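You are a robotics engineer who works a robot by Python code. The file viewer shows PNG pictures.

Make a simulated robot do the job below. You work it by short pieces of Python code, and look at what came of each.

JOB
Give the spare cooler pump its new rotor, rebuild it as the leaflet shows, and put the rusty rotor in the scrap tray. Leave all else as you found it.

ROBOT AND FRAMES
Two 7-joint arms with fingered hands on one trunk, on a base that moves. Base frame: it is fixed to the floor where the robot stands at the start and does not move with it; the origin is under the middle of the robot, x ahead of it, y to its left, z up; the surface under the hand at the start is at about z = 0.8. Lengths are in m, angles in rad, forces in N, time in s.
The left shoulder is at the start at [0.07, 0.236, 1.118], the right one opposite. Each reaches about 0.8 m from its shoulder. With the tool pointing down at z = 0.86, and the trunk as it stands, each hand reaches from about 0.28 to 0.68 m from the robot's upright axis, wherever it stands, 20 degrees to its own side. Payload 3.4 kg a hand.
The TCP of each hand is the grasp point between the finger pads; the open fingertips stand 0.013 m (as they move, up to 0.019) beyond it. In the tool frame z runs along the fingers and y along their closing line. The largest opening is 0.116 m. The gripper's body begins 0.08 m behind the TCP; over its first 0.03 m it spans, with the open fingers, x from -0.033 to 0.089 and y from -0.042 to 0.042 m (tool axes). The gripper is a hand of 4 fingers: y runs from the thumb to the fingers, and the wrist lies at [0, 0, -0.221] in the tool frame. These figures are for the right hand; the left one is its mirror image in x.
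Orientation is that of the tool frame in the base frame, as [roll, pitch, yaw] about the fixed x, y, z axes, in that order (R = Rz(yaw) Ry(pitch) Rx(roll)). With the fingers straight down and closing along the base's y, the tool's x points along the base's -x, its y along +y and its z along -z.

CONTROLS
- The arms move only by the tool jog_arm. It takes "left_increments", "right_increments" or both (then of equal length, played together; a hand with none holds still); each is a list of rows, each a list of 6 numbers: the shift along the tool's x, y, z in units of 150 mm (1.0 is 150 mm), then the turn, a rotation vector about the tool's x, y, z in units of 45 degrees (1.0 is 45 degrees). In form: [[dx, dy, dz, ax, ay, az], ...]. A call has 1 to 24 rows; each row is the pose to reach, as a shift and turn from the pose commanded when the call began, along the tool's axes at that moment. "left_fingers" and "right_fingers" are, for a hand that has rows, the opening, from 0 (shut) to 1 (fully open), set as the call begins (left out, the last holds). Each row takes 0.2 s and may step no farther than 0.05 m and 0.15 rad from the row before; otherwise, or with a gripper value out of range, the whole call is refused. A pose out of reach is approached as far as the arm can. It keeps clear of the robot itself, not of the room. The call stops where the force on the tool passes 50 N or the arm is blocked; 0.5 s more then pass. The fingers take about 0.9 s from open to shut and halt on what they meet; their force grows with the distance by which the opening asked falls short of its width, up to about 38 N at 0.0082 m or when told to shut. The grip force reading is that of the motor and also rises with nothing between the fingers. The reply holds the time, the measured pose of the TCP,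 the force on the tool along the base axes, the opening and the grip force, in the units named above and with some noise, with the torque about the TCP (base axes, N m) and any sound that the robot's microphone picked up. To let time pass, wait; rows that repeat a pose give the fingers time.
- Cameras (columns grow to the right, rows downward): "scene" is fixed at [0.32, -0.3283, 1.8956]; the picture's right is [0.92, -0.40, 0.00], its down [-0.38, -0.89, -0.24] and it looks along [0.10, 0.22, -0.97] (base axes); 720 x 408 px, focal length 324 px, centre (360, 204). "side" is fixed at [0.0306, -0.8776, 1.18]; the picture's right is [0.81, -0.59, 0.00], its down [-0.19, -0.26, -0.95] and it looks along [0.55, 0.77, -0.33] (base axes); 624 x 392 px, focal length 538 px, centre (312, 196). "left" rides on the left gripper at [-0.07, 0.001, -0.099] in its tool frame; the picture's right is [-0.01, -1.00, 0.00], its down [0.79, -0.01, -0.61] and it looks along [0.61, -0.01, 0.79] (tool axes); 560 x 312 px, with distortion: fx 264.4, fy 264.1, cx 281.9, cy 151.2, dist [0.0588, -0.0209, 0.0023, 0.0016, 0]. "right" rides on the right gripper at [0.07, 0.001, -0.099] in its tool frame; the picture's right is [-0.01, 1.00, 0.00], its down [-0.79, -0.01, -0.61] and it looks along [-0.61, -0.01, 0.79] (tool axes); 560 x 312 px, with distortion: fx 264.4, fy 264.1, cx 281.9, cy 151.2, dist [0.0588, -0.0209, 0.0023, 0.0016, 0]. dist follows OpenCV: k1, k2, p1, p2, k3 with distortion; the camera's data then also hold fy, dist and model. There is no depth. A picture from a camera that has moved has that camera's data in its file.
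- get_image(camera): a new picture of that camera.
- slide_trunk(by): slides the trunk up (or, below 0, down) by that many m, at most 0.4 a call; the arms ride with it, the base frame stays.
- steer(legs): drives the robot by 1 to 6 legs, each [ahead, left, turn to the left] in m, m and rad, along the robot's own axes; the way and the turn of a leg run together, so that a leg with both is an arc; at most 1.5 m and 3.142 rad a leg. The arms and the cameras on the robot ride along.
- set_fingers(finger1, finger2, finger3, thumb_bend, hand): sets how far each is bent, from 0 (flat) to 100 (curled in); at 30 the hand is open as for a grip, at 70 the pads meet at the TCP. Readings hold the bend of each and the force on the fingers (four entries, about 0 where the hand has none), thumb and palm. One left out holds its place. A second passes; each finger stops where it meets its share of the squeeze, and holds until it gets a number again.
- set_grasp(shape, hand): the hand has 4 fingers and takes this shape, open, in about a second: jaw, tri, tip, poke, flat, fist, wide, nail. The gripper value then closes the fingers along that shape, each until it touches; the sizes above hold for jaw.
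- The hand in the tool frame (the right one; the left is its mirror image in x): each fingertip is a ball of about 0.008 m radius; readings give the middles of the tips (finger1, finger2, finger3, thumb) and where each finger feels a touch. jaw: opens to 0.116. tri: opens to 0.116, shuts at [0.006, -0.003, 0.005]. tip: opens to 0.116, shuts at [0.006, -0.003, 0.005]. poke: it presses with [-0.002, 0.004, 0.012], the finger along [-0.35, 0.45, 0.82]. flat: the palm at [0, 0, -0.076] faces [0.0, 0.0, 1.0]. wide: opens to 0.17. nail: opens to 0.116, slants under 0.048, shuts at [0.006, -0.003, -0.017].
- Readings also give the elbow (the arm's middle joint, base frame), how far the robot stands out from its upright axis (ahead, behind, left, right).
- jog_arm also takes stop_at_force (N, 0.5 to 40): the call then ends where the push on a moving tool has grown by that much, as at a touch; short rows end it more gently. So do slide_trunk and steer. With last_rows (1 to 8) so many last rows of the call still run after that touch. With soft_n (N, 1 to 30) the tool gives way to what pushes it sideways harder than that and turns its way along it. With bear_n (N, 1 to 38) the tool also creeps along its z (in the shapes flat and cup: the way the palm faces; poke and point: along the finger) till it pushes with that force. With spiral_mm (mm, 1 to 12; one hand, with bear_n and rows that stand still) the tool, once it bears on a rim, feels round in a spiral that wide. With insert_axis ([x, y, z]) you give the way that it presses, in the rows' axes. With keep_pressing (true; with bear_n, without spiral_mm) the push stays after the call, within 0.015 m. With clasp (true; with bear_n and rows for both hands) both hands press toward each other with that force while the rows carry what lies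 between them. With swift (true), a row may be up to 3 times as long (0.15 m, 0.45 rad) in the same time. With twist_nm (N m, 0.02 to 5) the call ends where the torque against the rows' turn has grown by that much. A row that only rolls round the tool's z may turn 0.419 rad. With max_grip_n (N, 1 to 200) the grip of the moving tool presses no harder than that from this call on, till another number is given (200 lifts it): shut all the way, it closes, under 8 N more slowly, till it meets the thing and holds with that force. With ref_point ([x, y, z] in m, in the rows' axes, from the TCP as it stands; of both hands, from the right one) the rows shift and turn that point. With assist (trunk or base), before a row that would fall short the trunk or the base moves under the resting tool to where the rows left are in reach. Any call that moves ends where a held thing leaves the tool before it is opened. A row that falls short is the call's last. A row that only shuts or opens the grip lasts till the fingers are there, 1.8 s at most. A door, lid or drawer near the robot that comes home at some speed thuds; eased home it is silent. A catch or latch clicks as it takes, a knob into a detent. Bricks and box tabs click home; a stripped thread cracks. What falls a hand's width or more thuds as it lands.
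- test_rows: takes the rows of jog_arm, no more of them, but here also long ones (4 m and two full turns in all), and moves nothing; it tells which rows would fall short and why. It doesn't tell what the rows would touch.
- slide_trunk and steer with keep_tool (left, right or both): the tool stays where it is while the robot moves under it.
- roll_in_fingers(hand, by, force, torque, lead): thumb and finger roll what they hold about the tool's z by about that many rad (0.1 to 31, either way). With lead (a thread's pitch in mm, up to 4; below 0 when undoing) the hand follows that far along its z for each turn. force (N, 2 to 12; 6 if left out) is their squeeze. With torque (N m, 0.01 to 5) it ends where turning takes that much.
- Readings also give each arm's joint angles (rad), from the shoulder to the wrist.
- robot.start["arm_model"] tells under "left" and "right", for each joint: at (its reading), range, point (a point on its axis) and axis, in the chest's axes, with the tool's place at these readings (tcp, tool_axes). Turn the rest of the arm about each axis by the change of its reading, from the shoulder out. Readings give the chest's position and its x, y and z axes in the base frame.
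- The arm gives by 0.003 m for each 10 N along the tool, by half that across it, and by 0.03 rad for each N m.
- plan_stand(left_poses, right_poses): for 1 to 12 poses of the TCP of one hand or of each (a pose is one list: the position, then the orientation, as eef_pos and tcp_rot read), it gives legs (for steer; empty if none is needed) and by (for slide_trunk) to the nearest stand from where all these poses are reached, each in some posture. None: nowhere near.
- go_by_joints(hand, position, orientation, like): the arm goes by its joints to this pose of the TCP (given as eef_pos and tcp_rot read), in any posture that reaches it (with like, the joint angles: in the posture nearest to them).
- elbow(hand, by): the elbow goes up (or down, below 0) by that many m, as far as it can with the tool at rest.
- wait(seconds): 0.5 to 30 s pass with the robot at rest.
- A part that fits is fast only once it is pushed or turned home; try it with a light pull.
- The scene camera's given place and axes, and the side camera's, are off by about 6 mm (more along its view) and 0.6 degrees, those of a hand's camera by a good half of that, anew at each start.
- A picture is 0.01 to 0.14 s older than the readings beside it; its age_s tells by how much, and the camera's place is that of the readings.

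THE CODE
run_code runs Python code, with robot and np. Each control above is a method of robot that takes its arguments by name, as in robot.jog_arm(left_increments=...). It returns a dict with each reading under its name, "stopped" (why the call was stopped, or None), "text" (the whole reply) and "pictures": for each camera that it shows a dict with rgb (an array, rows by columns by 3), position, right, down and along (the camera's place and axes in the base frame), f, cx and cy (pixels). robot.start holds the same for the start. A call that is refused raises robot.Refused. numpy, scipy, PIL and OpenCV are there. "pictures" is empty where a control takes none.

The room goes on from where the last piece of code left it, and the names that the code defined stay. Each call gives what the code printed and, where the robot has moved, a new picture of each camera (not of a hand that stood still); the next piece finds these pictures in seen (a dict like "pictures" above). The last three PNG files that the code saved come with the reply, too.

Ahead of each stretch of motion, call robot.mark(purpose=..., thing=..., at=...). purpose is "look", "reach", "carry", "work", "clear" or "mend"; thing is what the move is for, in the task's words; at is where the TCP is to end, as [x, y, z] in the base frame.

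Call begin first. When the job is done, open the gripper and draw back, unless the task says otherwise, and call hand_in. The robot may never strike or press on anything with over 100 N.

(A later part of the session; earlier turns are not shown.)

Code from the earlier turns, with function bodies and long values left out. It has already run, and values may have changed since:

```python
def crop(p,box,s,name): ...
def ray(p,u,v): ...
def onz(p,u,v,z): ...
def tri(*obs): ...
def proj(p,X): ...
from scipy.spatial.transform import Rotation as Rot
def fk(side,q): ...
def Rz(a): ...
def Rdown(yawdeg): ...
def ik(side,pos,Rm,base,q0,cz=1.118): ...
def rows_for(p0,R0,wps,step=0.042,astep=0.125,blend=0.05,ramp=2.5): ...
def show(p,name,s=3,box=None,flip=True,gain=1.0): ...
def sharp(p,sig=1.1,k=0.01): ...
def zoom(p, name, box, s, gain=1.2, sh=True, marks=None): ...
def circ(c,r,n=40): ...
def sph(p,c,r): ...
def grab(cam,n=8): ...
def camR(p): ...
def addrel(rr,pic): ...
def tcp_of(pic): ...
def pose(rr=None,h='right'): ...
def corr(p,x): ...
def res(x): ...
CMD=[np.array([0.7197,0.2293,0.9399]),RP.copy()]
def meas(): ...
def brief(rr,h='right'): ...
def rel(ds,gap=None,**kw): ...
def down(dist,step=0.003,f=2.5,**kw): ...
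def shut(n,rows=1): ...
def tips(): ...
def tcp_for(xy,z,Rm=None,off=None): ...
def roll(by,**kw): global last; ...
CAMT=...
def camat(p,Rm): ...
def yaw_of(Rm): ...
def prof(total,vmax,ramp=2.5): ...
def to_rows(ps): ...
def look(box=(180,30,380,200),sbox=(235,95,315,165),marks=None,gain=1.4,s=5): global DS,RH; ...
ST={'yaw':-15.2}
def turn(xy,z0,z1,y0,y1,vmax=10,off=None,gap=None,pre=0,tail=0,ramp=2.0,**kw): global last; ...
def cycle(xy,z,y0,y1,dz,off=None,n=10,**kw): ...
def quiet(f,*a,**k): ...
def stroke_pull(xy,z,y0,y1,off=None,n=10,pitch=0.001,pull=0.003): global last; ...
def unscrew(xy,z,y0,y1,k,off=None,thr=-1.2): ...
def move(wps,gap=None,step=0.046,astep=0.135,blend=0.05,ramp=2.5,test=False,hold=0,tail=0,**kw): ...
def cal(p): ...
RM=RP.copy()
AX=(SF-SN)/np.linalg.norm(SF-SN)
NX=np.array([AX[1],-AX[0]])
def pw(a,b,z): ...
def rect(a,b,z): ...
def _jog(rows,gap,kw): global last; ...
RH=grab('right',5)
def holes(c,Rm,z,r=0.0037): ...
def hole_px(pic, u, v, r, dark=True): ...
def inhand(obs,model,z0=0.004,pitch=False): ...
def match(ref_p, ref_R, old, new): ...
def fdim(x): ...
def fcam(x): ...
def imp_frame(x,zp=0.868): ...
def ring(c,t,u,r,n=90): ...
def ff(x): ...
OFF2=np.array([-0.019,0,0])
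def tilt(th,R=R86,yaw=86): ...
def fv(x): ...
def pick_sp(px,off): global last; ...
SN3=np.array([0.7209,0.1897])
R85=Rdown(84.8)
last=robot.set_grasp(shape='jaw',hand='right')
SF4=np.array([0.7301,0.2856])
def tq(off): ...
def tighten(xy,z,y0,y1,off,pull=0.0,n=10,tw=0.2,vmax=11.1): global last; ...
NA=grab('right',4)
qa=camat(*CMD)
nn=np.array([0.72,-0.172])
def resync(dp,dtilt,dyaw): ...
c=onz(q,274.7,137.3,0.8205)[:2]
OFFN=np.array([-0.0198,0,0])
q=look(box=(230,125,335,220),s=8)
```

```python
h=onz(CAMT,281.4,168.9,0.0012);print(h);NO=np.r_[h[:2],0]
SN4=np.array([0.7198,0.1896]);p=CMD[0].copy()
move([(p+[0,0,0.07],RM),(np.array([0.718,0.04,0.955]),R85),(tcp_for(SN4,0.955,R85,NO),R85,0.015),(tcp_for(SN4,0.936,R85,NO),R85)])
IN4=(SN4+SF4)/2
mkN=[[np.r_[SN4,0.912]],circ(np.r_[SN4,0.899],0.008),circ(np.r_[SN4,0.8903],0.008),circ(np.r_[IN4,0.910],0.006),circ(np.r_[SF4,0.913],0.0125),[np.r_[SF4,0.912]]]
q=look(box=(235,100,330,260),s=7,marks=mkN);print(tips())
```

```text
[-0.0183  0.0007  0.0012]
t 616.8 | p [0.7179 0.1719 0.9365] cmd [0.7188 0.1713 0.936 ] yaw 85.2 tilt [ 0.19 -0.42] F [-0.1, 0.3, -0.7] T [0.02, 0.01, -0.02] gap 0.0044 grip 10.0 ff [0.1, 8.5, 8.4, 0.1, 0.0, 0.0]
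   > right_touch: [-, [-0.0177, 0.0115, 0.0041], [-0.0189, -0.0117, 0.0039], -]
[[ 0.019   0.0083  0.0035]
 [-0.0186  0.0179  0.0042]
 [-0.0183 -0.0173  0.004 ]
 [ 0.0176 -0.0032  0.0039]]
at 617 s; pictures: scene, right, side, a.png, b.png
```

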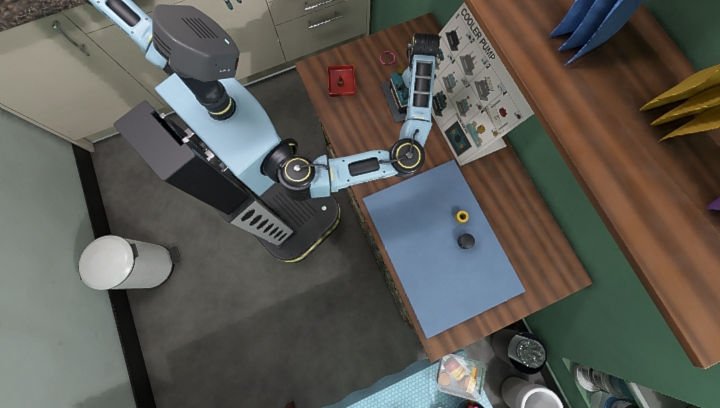

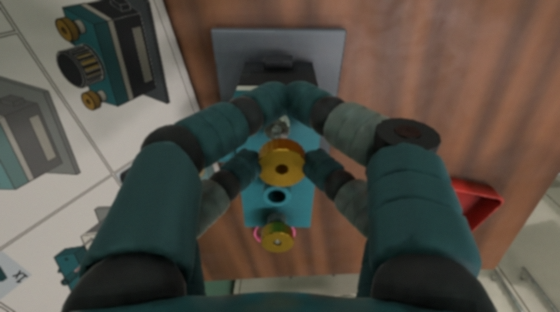

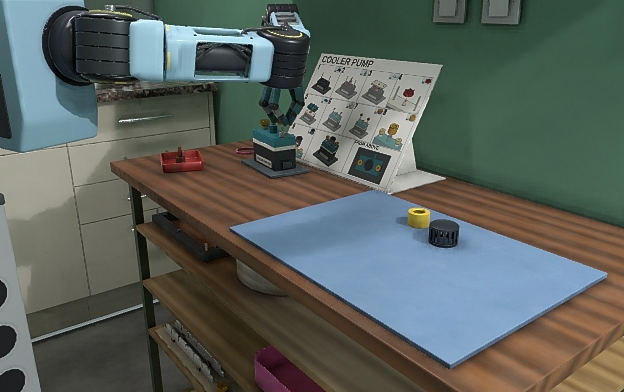

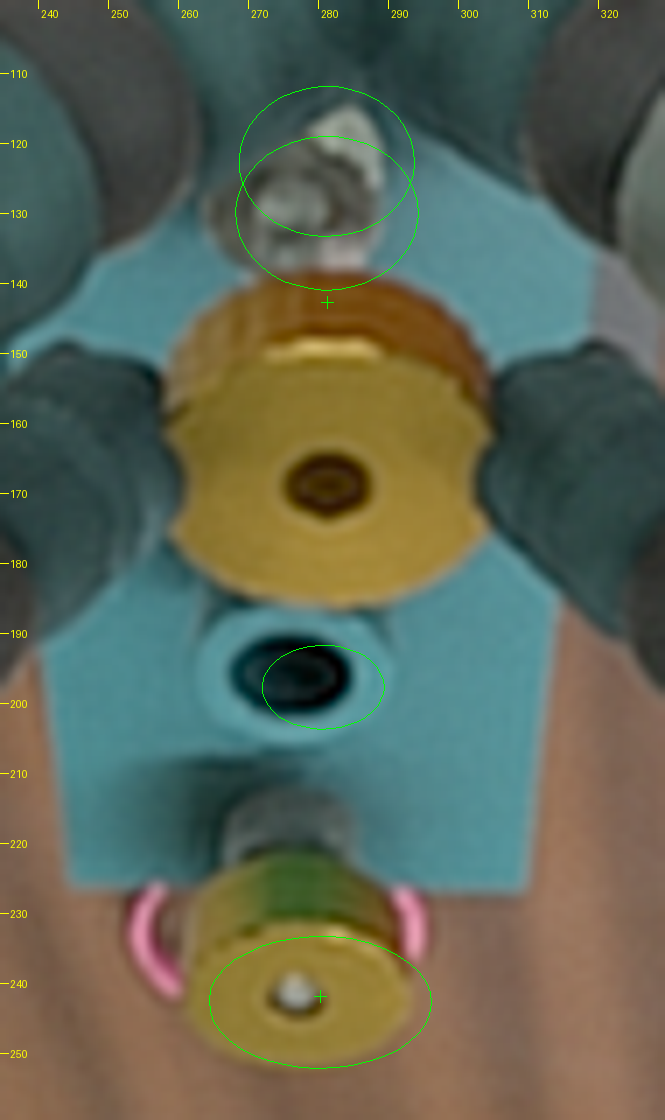

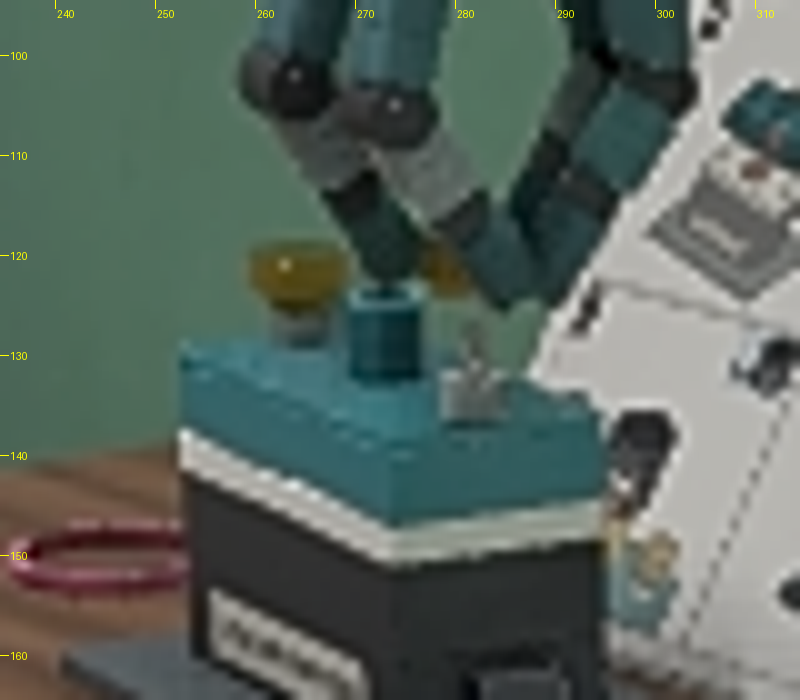

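```python
a1=onz(q,276.4,129.8,0.899);a2=onz(q,276.2,195.9,0.910);a3=onz(q,276.8,241.3,0.912);print(a1,a2,a3)
s=np.r_[0.0027*NX-0.0004*AX,0]
rel([s+[0,0,-0.001],s+[0,0,-0.004]]+[s+[0,0,-0.004-0.002*(i+1)] for i in range(10)],stop_at_force=2.0)
q=look(box=(235,110,330,290),s=6);print(tips())
```

```text
[0.7227 0.1889 0.899 ] [0.7278 0.2354 0.91  ] [0.7327 0.2846 0.912 ]
t 619.6 | p [0.7215 0.1708 0.9187] cmd [0.7215 0.1706 0.9192] yaw 85.2 tilt [ 0.09 -0.37] F [0.1, -0.8, 0.2] T [0.03, 0.03, 0.0] gap 0.0032 grip 9.9 ff [0.0, 8.5, 8.4, 0.1, 0.1, 0.0]
   > right_touch: [-, [-0.0176, 0.0125, 0.004], [-0.0188, -0.0119, 0.0037], -]
   > stopped in row 11 (right hand): the force on the tool changed by as much as was asked; the commanded pose now lies on the row's line, as far along as the tool got
[[ 0.0188  0.0062  0.0043]
 [-0.0189  0.0161  0.0031]
 [-0.0188 -0.016   0.004 ]
 [ 0.0189 -0.0005  0.0032]]
at 620 s; pictures: scene, right, side, a.png, b.png
```

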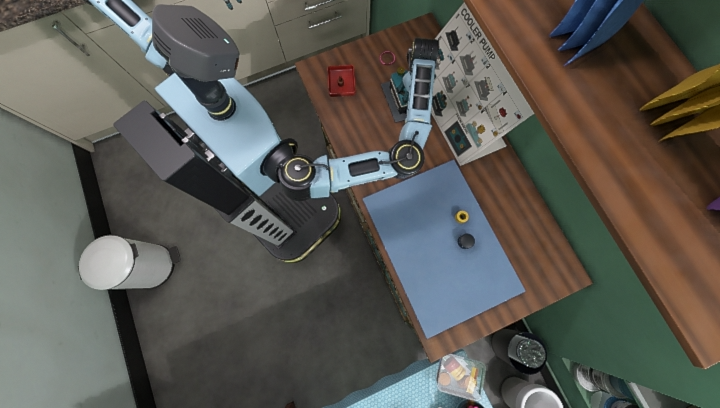

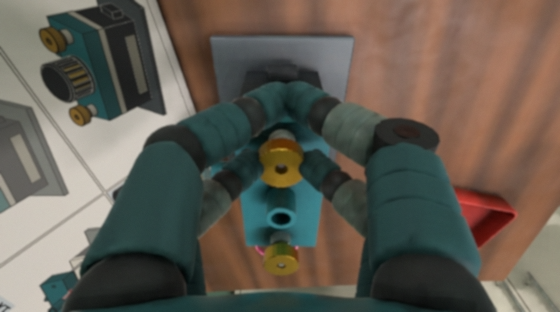

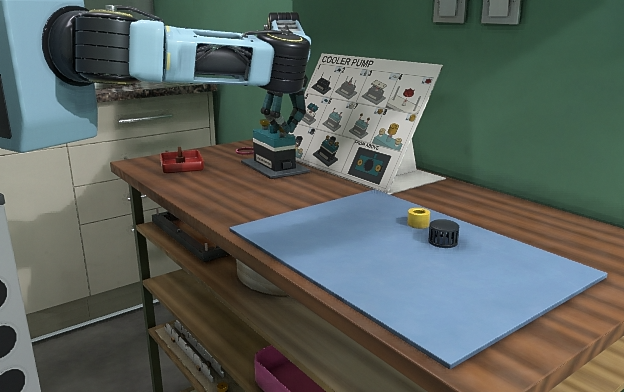

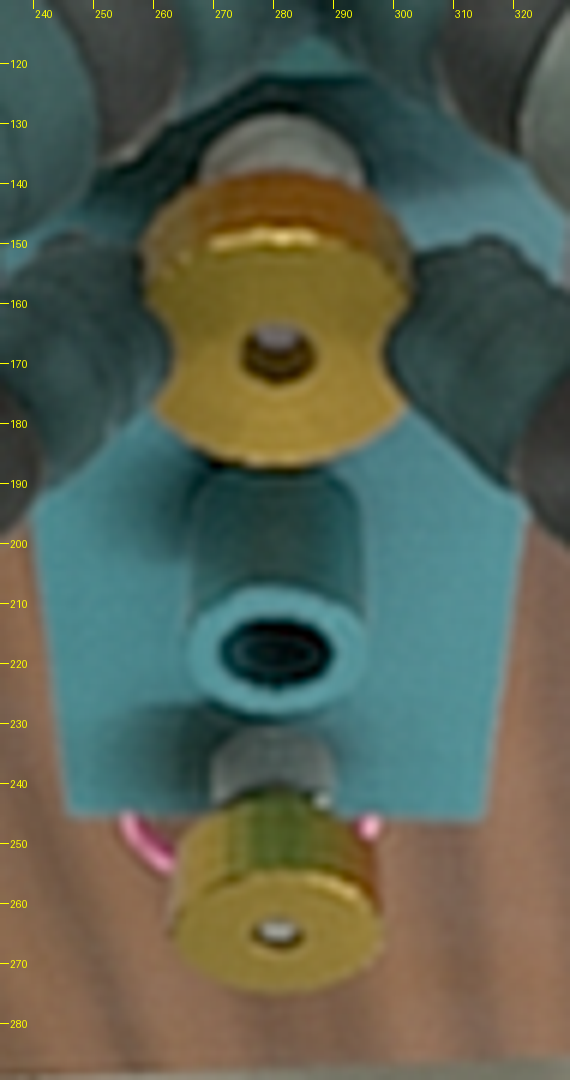

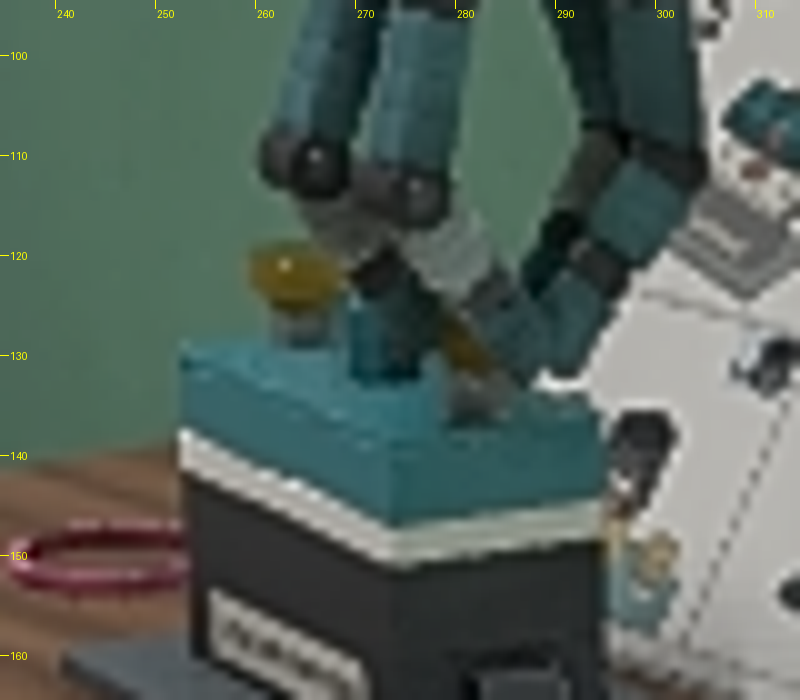

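```python
NO3=np.array([-0.0183,0.0004,0]);XN_=(CMD[0]+CMD[1]@NO3)[:2];print(XN_)
robot.mark(purpose='work',thing='brass thumb nut',at=tcp_for(XN_,0.9178,Rdown(-10),NO3).round(4).tolist())
turn(XN_,0.9181,0.9177,84.8,-10,vmax=8.4,off=NO3,pre=1,tail=2)
print(tq(NO3))
NO3=np.array([-0.0192,0.0002,0])
zn=tighten(XN_,0.9170,190,-10,NO3,pull=0.003)
q=look(box=(235,110,330,205),s=8);print(tips())
```

```text
[0.7227 0.1889]
t 622.9 | p [0.7032 0.1928 0.9193] cmd [0.7046 0.1917 0.9177] yaw -9.7 tilt [ 0.31 -0.05] F [0.2, 0.8, 1.6] T [0.0, -0.03, 0.07] gap 0.0032 grip 9.5 ff [0.1, 9.0, 7.9, 0.1, 0.0, 0.0]
   > right_mean force: [-0.2, 0.47, 1.56]
   > right_touch: [-, [-0.0193, 0.012, 0.0037], [-0.019, -0.0115, 0.004], -]
0.05497007936902787
t 633.1 z 0.9164 F [1.17, 0.51, -3.65] [-0.1, 0.1, -5.8] meas [0.7031 0.1925 0.9173] ff [0.0, 8.2, 7.9, 0.0, 0.1, 0.0] []
[[ 0.0184  0.0073  0.0044]
 [-0.0188  0.0181  0.0036]
 [-0.0183 -0.017   0.0039]
 [ 0.0183 -0.004   0.0036]]
at 633 s; pictures: scene, right, side, a.png, b.png
```

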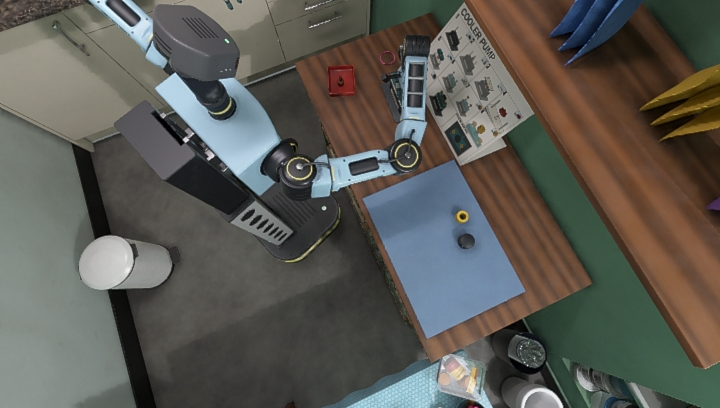

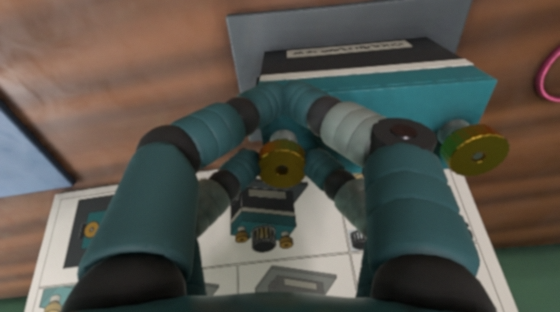

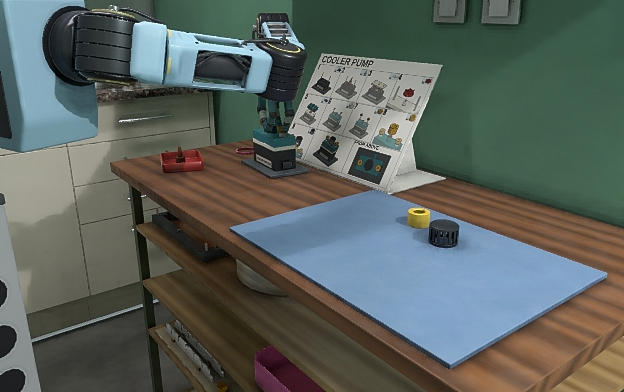

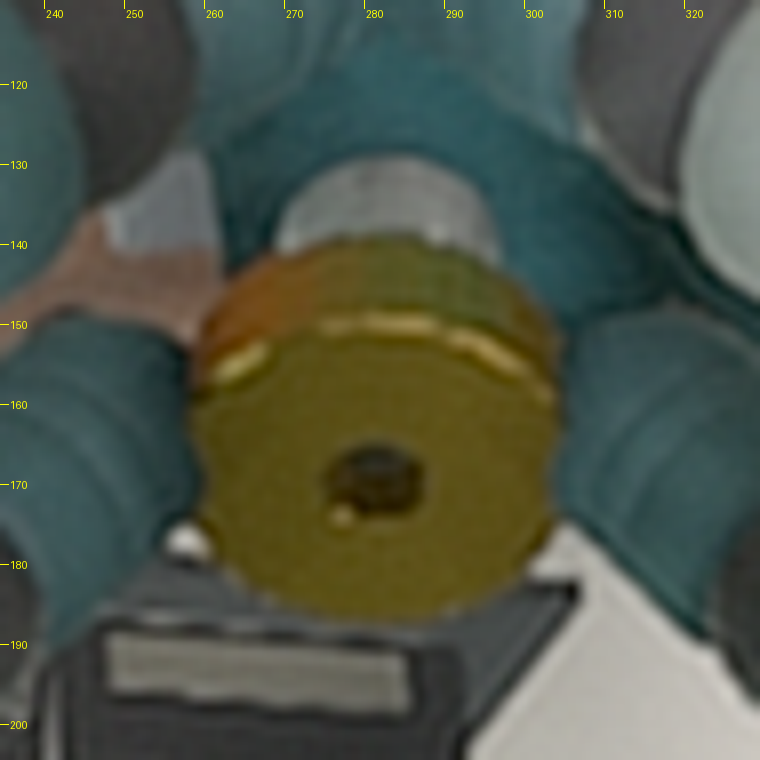

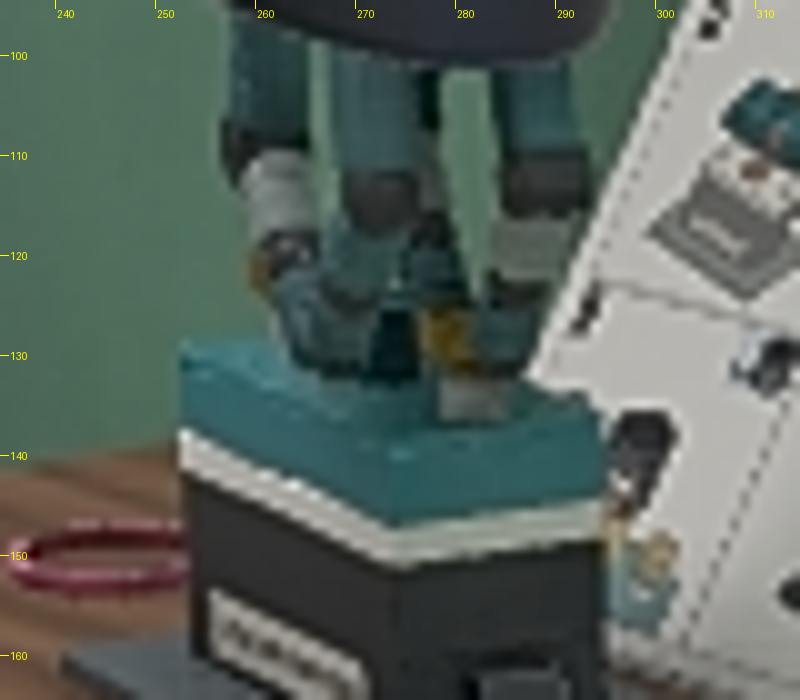

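```python
TOT=295;zn-=0.0003
for i in range(4):
    z2=tighten(XN_,zn,190,-10,NO3,tw=0.14,vmax=10.6)
    TOT+=190-ST['yaw']
    if z2 is None: break
    zn=z2
    F=np.array(last['right_mean force'][:2])
    if np.linalg.norm(F)>2: XN_=XN_+0.00012*F;print('centre',XN_)
print(TOT,zn)
q=look(box=(235,110,330,205),s=8);print(tips())
```

```text
t 647.1 | p [0.703  0.1923 0.9148] cmd [0.7038 0.192  0.9156] yaw -9.4 tilt [ 0.28 -0.16] F [3.0, -0.4, 0.2] T [-0.03, 0.0, 0.03] gap 0.0057 grip 10.1 ff [0.1, 8.6, 9.2, 0.0, 0.1, 0.0]
   > right_mean force: [2.13, -0.06, 0.88]
   > right_touch: [-, [-0.0207, 0.0134, 0.0038], [-0.0178, -0.0118, 0.0046], -]
tq 0.028 yaw -10
centre [0.723  0.1889]
t 656.9 | p [0.7033 0.193  0.915 ] cmd [0.704 0.192 0.915] yaw -9.3 tilt [ 0.11 -0.38] F [1.0, 0.1, -0.9] T [0.03, 0.05, 0.05] gap 0.0054 grip 10.2 ff [0.1, 9.1, 8.7, 0.0, 0.0, 0.0]
   > right_mean force: [1.11, 0.37, -0.26]
   > right_touch: [-, [-0.0177, 0.0129, 0.0035], [-0.0194, -0.012, 0.0048], -]
tq 0.045 yaw -10
t 670.0 | p [0.7035 0.1931 0.9145] cmd [0.704  0.192  0.9145] yaw -9.5 tilt [-0.23 -0.32] F [0.0, -0.9, -2.2] T [-0.01, 0.01, 0.0] gap 0.0077 grip 10.1 ff [0.0, 7.7, 7.9, 0.0, 0.0, 0.0]
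   > right_mean force: [0.2, -0.16, -1.51]
   > right_touch: [-, [-0.0178, 0.0117, 0.0036], [-0.0188, -0.0123, 0.0036], -]
tq 0.017 yaw -10
t 679.7 | p [0.7032 0.1922 0.9133] cmd [0.704  0.192  0.9139] yaw -9.5 tilt [-0.1  -0.03] F [-0.3, 0.1, -1.8] T [0.02, 0.01, 0.02] gap 0.004 grip 9.7 ff [0.0, 8.5, 8.4, 0.0, 0.0, 0.0]
   > right_mean force: [-0.28, -0.33, -0.79]
   > right_touch: [-, [-0.0195, 0.0124, 0.0044], [-0.0172, -0.0115, 0.0036], -]
tq 0.019 yaw -10
1095 0.9139222222222224
[[ 0.019   0.0068  0.0051]
 [-0.0185  0.0176  0.0043]
 [-0.0188 -0.0185  0.0044]
 [ 0.0177 -0.0044  0.0042]]
at 680 s; pictures: scene, right, side, a.png, b.png
```

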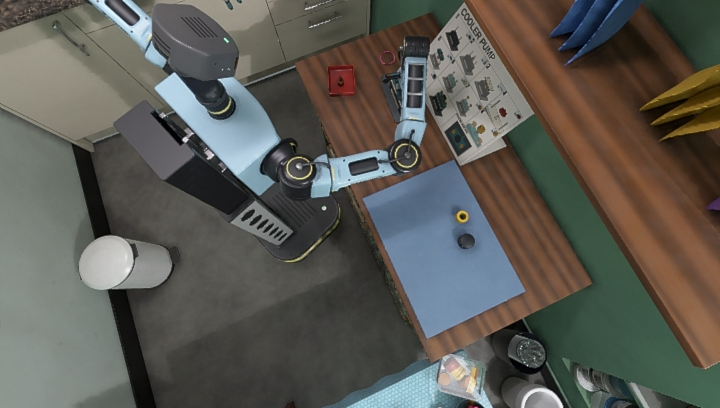

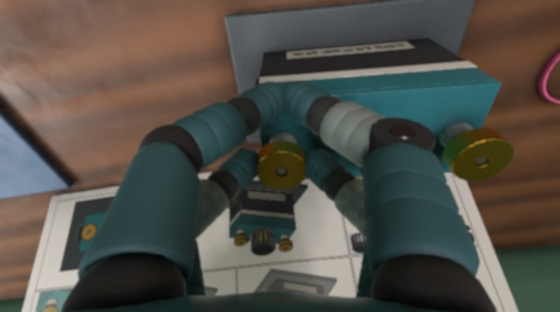

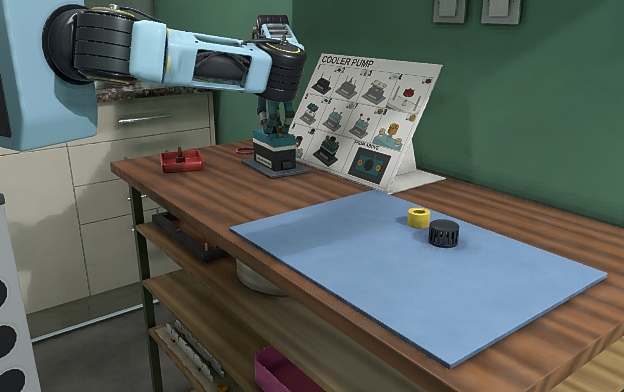

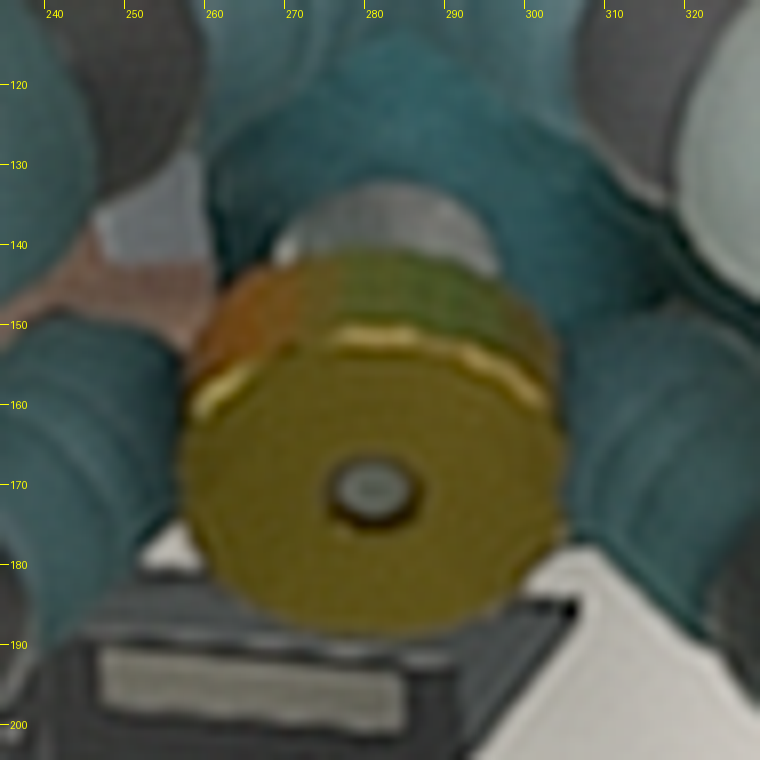

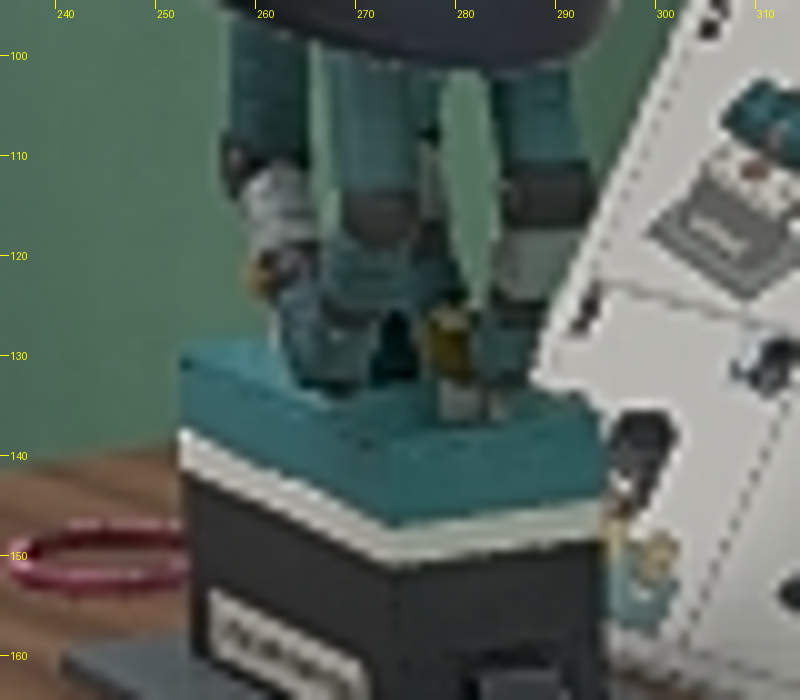

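```python
z2=tighten(XN_,0.9138,165,5,NO3,tw=0.12,vmax=8.4,n=12)
TOT+=165-ST['yaw'];print(TOT)
q=look(box=(255,140,310,195),s=14);print(tips())
```

```text
t 688.9 | p [0.71   0.175  0.9132] cmd [0.7103 0.1744 0.9135] yaw 48.2 tilt [ 0.11 -0.51] F [-0.3, -0.5, -0.7] T [-0.03, 0.02, 0.1] gap 0.0039 grip 12.5 ff [0.1, 10.4, 10.5, 0.1, 0.0, 0.0]
   > right_touch: [-, [-0.0189, 0.0128, 0.0042], [-0.0186, -0.0122, 0.0033], -]
   > stopped in row 17 (right hand): the torque grew by the amount asked; the commanded pose is now the measured one
tq 0.102 yaw 48.21212818498962
1211.7878718150105
[[ 0.0187  0.007   0.005 ]
 [-0.0186  0.018   0.0039]
 [-0.0197 -0.0177  0.0033]
 [ 0.0175 -0.0035  0.0037]]
at 689 s; pictures: scene, right, side, a.png, b.png
```

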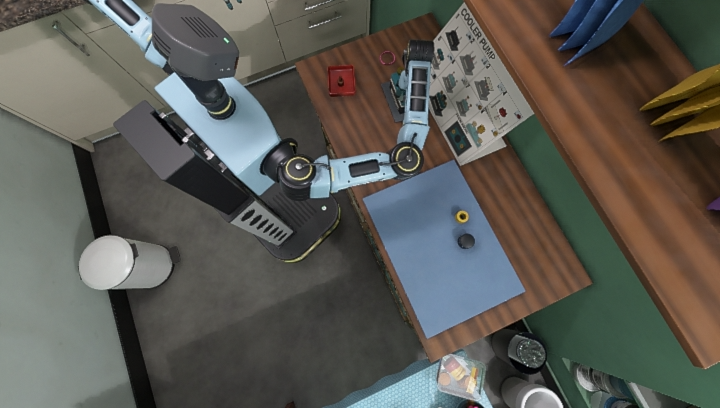

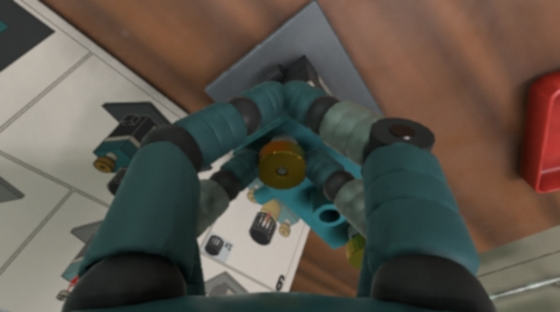

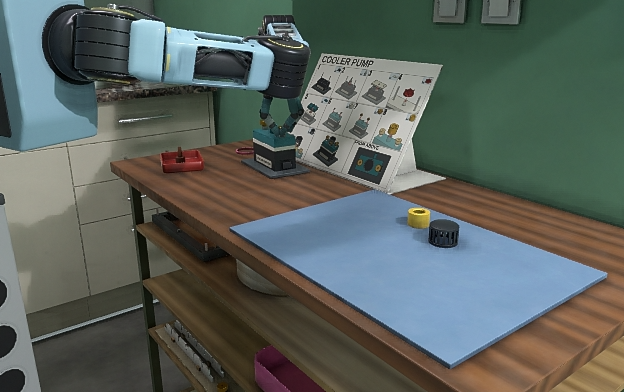

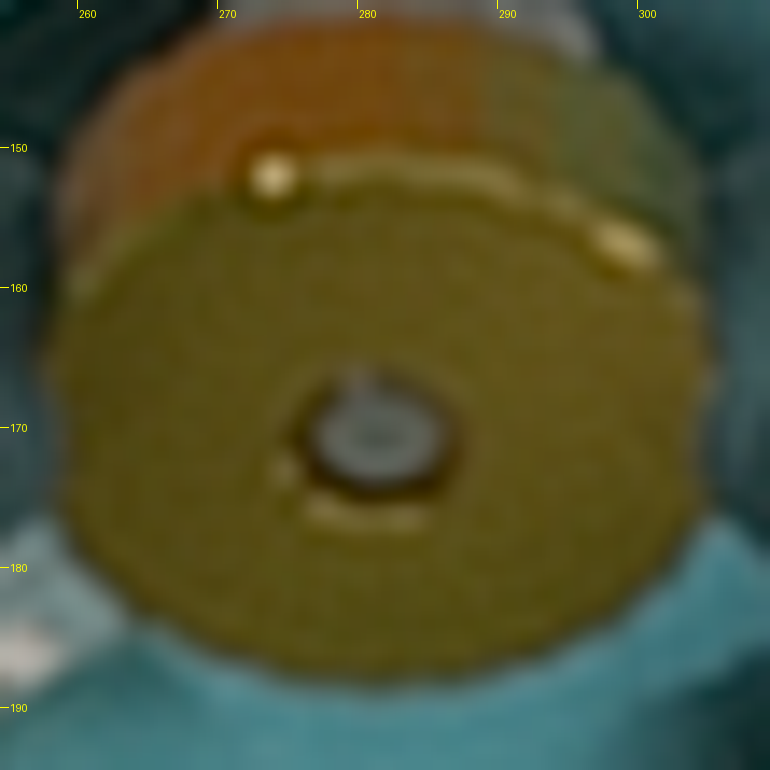

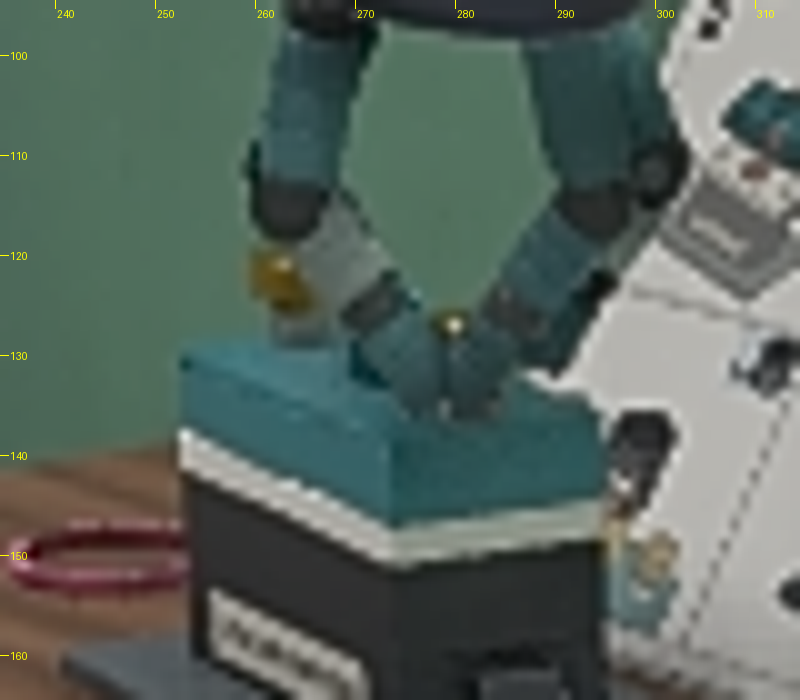

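```python
N0=dict(RH)
y=ST['yaw']
turn(XN_,CMD[0][2],CMD[0][2],y,y-16,vmax=2.5,off=NO3,tail=2,twist_nm=0.08)
print(tq(NO3),ST['yaw'])
q=look(box=(255,140,310,195),s=14);print(tips())
```

```text
t 691.5 | p [0.7061 0.1783 0.9144] cmd [0.7077 0.1773 0.9135] yaw 36.6 tilt [ 0.11 -0.21] F [-1.3, 0.6, -1.4] T [-0.01, 0.02, 0.16] gap 0.0039 grip 12.6 ff [0.0, 11.5, 11.8, 0.0, 0.1, 0.0]
   > right_touch: [-, [-0.02, 0.0132, 0.0042], [-0.0179, -0.0121, 0.0042], -]
   > stopped in row 8 (right hand): the torque grew by the amount asked; the commanded pose is now the measured one
0.1357253005830698 36.63232154751741
[[ 0.0187  0.007   0.005 ]
 [-0.0186  0.018   0.0039]
 [-0.0197 -0.0177  0.0033]
 [ 0.0175 -0.0035  0.0037]]
at 691 s; pictures: scene, right, side, a.png, b.png
```

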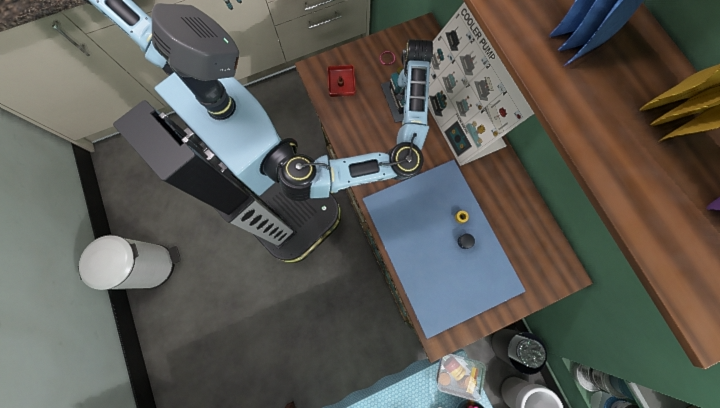

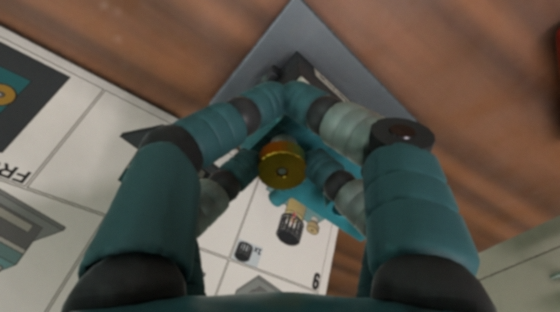

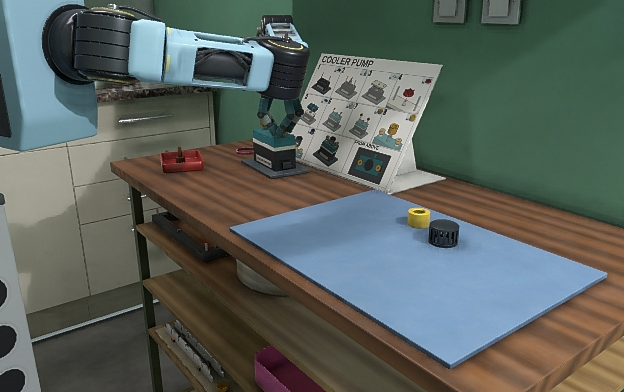

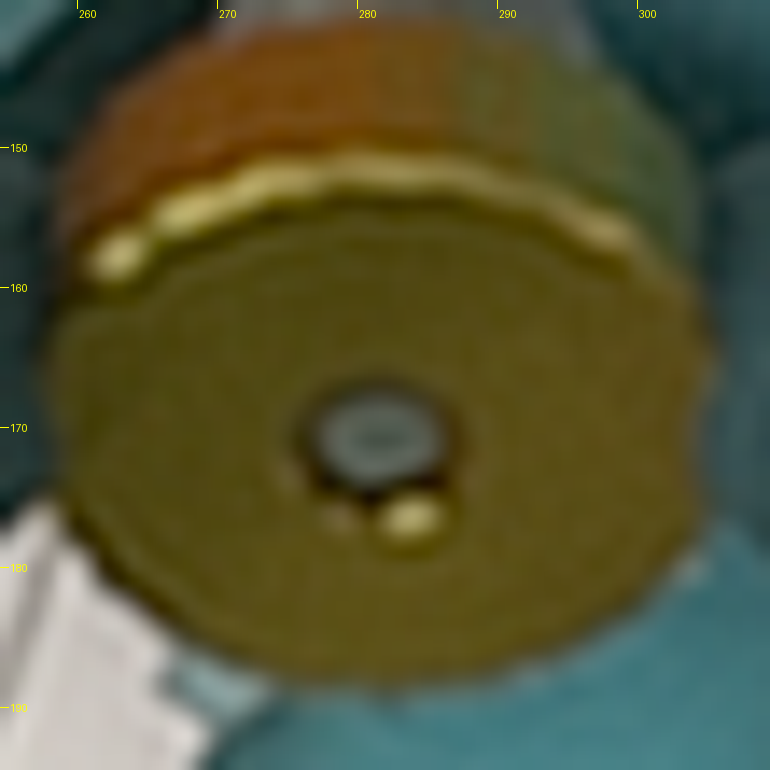

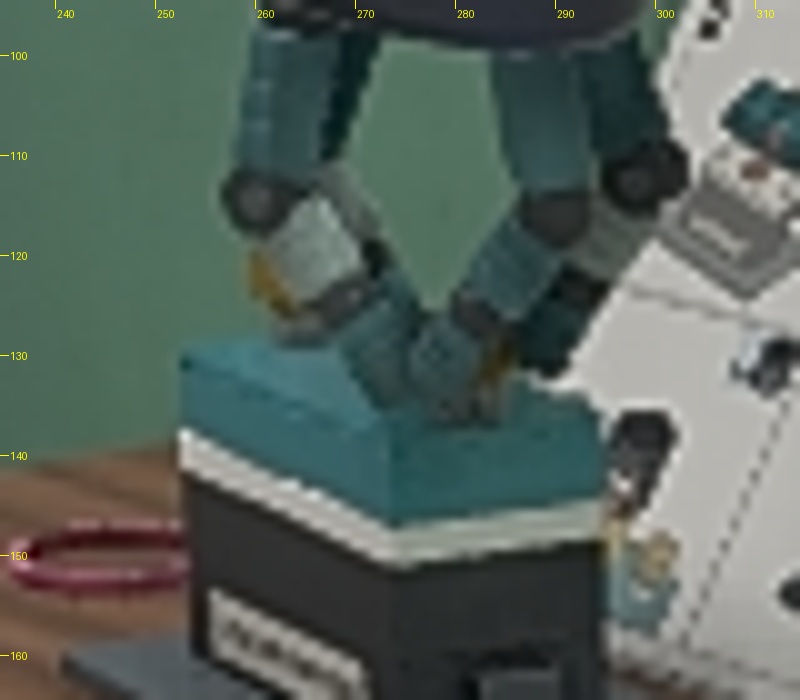

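```python
robot.mark(purpose='clear',thing='brass thumb nut',at=(CMD[0]+[0,0,0.04]).round(4).tolist())
rel([(0,0,0),(0,0,0.004),(0,0,0.018),(0,0,0.038)],gap=0.040)
resync((0.0013,0.0009,-0.0003),(0.15,-0.3),0.2)
NA=grab('right',4);qa=camat(*CMD);qa['rgb']=NA['rgb']
sg=np.array([0.725,-0.255])
robot.mark(purpose='reach',thing='yellow sponge ring',at=[0.725,-0.255,0.8226])
move([(np.array([0.715,0.0,0.95]),Rdown(60)),(np.r_[sg,0.92],RM),(np.r_[sg,0.868],RM)],gap=0.058,step=0.055,swift=True)
q=look(box=(220,55,345,180),s=7,marks=[circ(np.r_[sg,0.834],0.02),[np.r_[sg,0.834]]])
zoom(qa,'c.png',(230,60,440,240),5,marks=[[np.r_[SN4,0.912]],[np.r_[SF4,0.912]],[np.r_[IN4,0.91]]])
```

```text
t 693.4 | p [0.7069 0.1783 0.9512] cmd [0.7077 0.1773 0.9515] yaw 36.4 tilt [ 0.16 -0.24] F [-0.4, -0.3, -0.1] T [0.03, 0.0, 0.03] gap 0.0392 grip 0.0 ff [0.0, 0.0, 0.0, 0.0, 0.0, 0.0]
[0.7056 0.1774 0.9515] 36.15121207955235 [0.0068 0.0637]
t 696.9 | p [ 0.7286 -0.2541  0.8686] cmd [ 0.725 -0.255  0.868] yaw 88.3 tilt [ 0.22 -0.33] F [-0.9, -0.5, 0.4] T [0.02, -0.03, 0.0] gap 0.0575 grip 0.0 ff [0.0, 0.0, 0.0, 0.1, 0.0, 0.0]
at 697 s; pictures: scene, right, side, a.png, b.png, c.png
```

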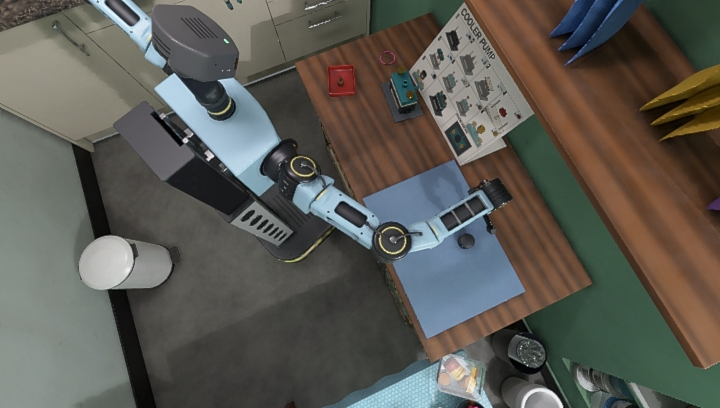

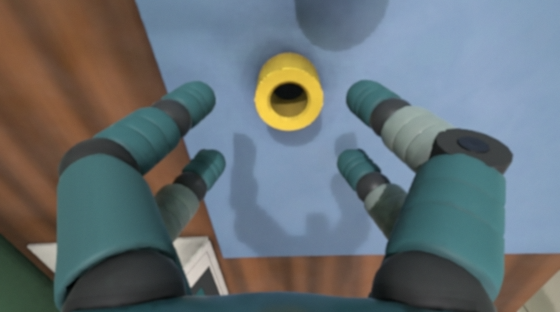

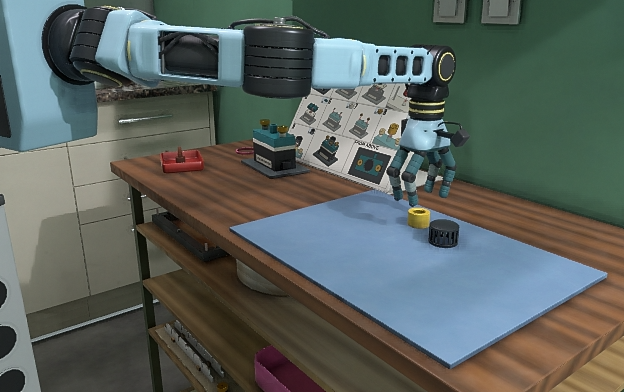

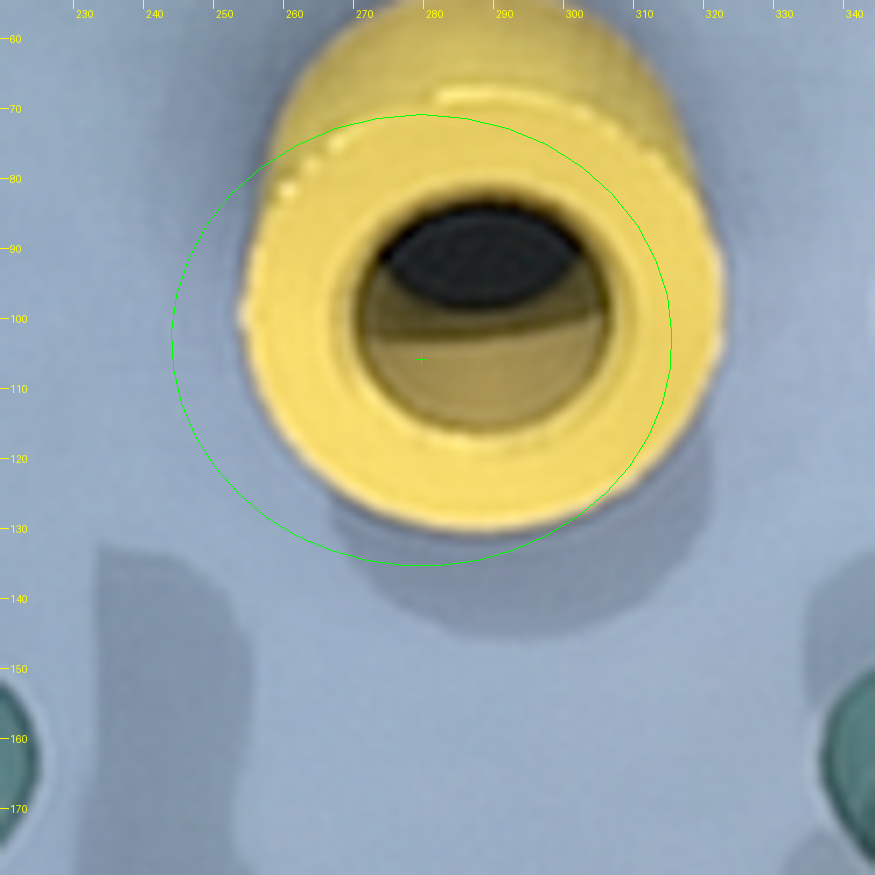

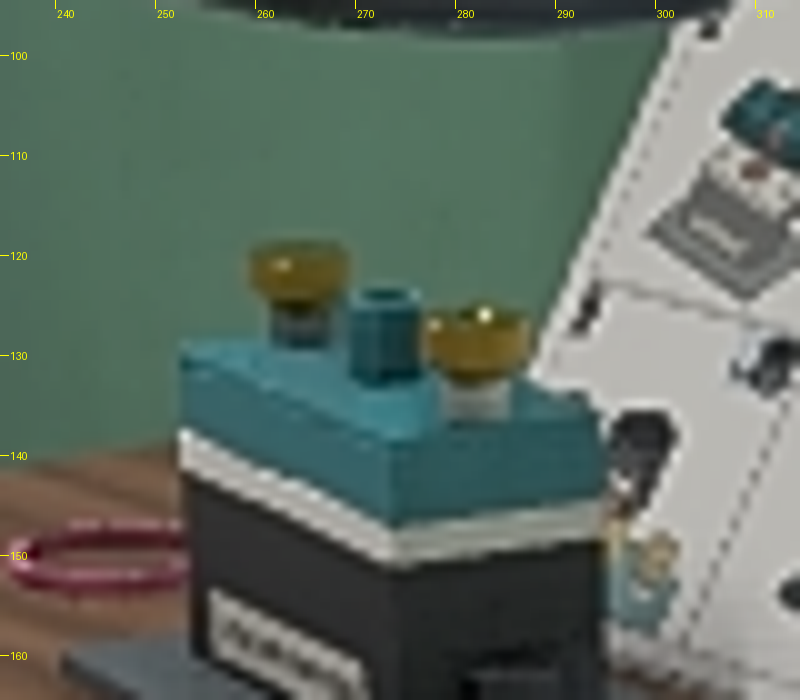

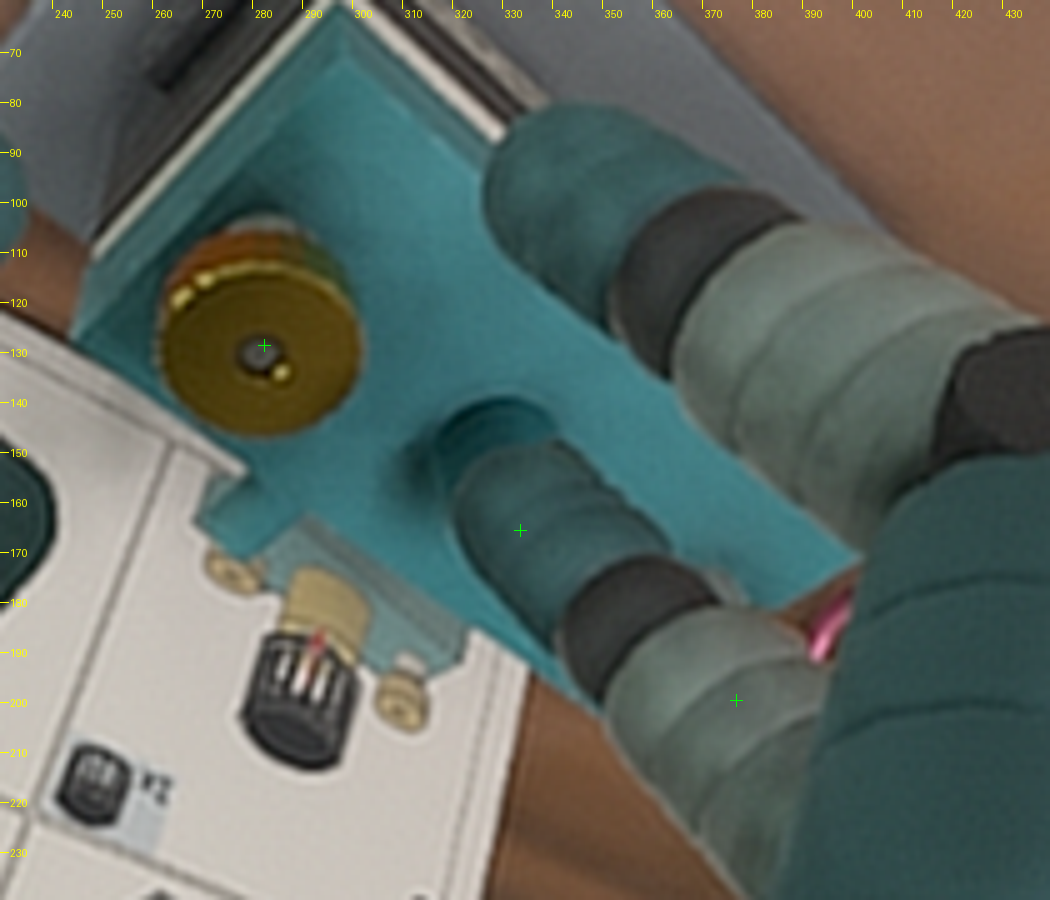

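```python
c=onz(q,288.5,101,0.8335)[:2];print(c)
move([(np.r_[c,0.850],RM,0.005),(np.r_[c,0.830],RM)],step=0.022)
down(0.007,0.0025,2.0)
rel([(0,0,0)]*5,gap=0,max_grip_n=8)
q=look(box=(220,85,345,200),s=7);print(tips())
```

```text
[ 0.72   -0.2575]
t 698.2 | p [ 0.7241 -0.2559  0.8305] cmd [ 0.72   -0.2575  0.83  ] yaw 88.3 tilt [ 0.21 -0.23] F [-0.3, -0.8, 0.4] T [0.01, -0.01, -0.01] gap 0.0575 grip 0.0 ff [0.0, 0.1, 0.0, 0.0, 0.1, 0.0]
t 699.2 | p [ 0.7233 -0.2569  0.8237] cmd [ 0.72   -0.2575  0.823 ] yaw 88.3 tilt [ 0.11 -0.25] F [-0.5, -0.5, -0.2] T [0.01, 0.01, -0.01] gap 0.0575 grip 0.0 ff [0.1, 0.0, 0.0, 0.0, 0.1, 0.0]
t 701.5 | p [ 0.7227 -0.2558  0.8236] cmd [ 0.72   -0.2575  0.823 ] yaw 88.3 tilt [ 0.19 -0.25] F [-0.2, 0.6, -0.6] T [-0.04, 0.01, 0.01] gap 0.0159 grip 7.8 ff [5.3, 9.8, 6.5, 0.0, 5.8, 0.0]
   > right_mean force: [0.04, -0.04, 0.17]
   > right_touch: [[0.0142, 0.0126, 0.0026], [-0.0162, 0.0153, 0.0041], [-0.0153, -0.011, 0.0042], [0.0149, -0.0081, 0.0038]]
[[ 0.0192  0.0135  0.0025]
 [-0.0188  0.0187  0.0046]
 [-0.019  -0.016   0.0037]
 [ 0.0189 -0.012   0.0042]]
at 702 s; pictures: scene, right, side, a.png, b.png
```

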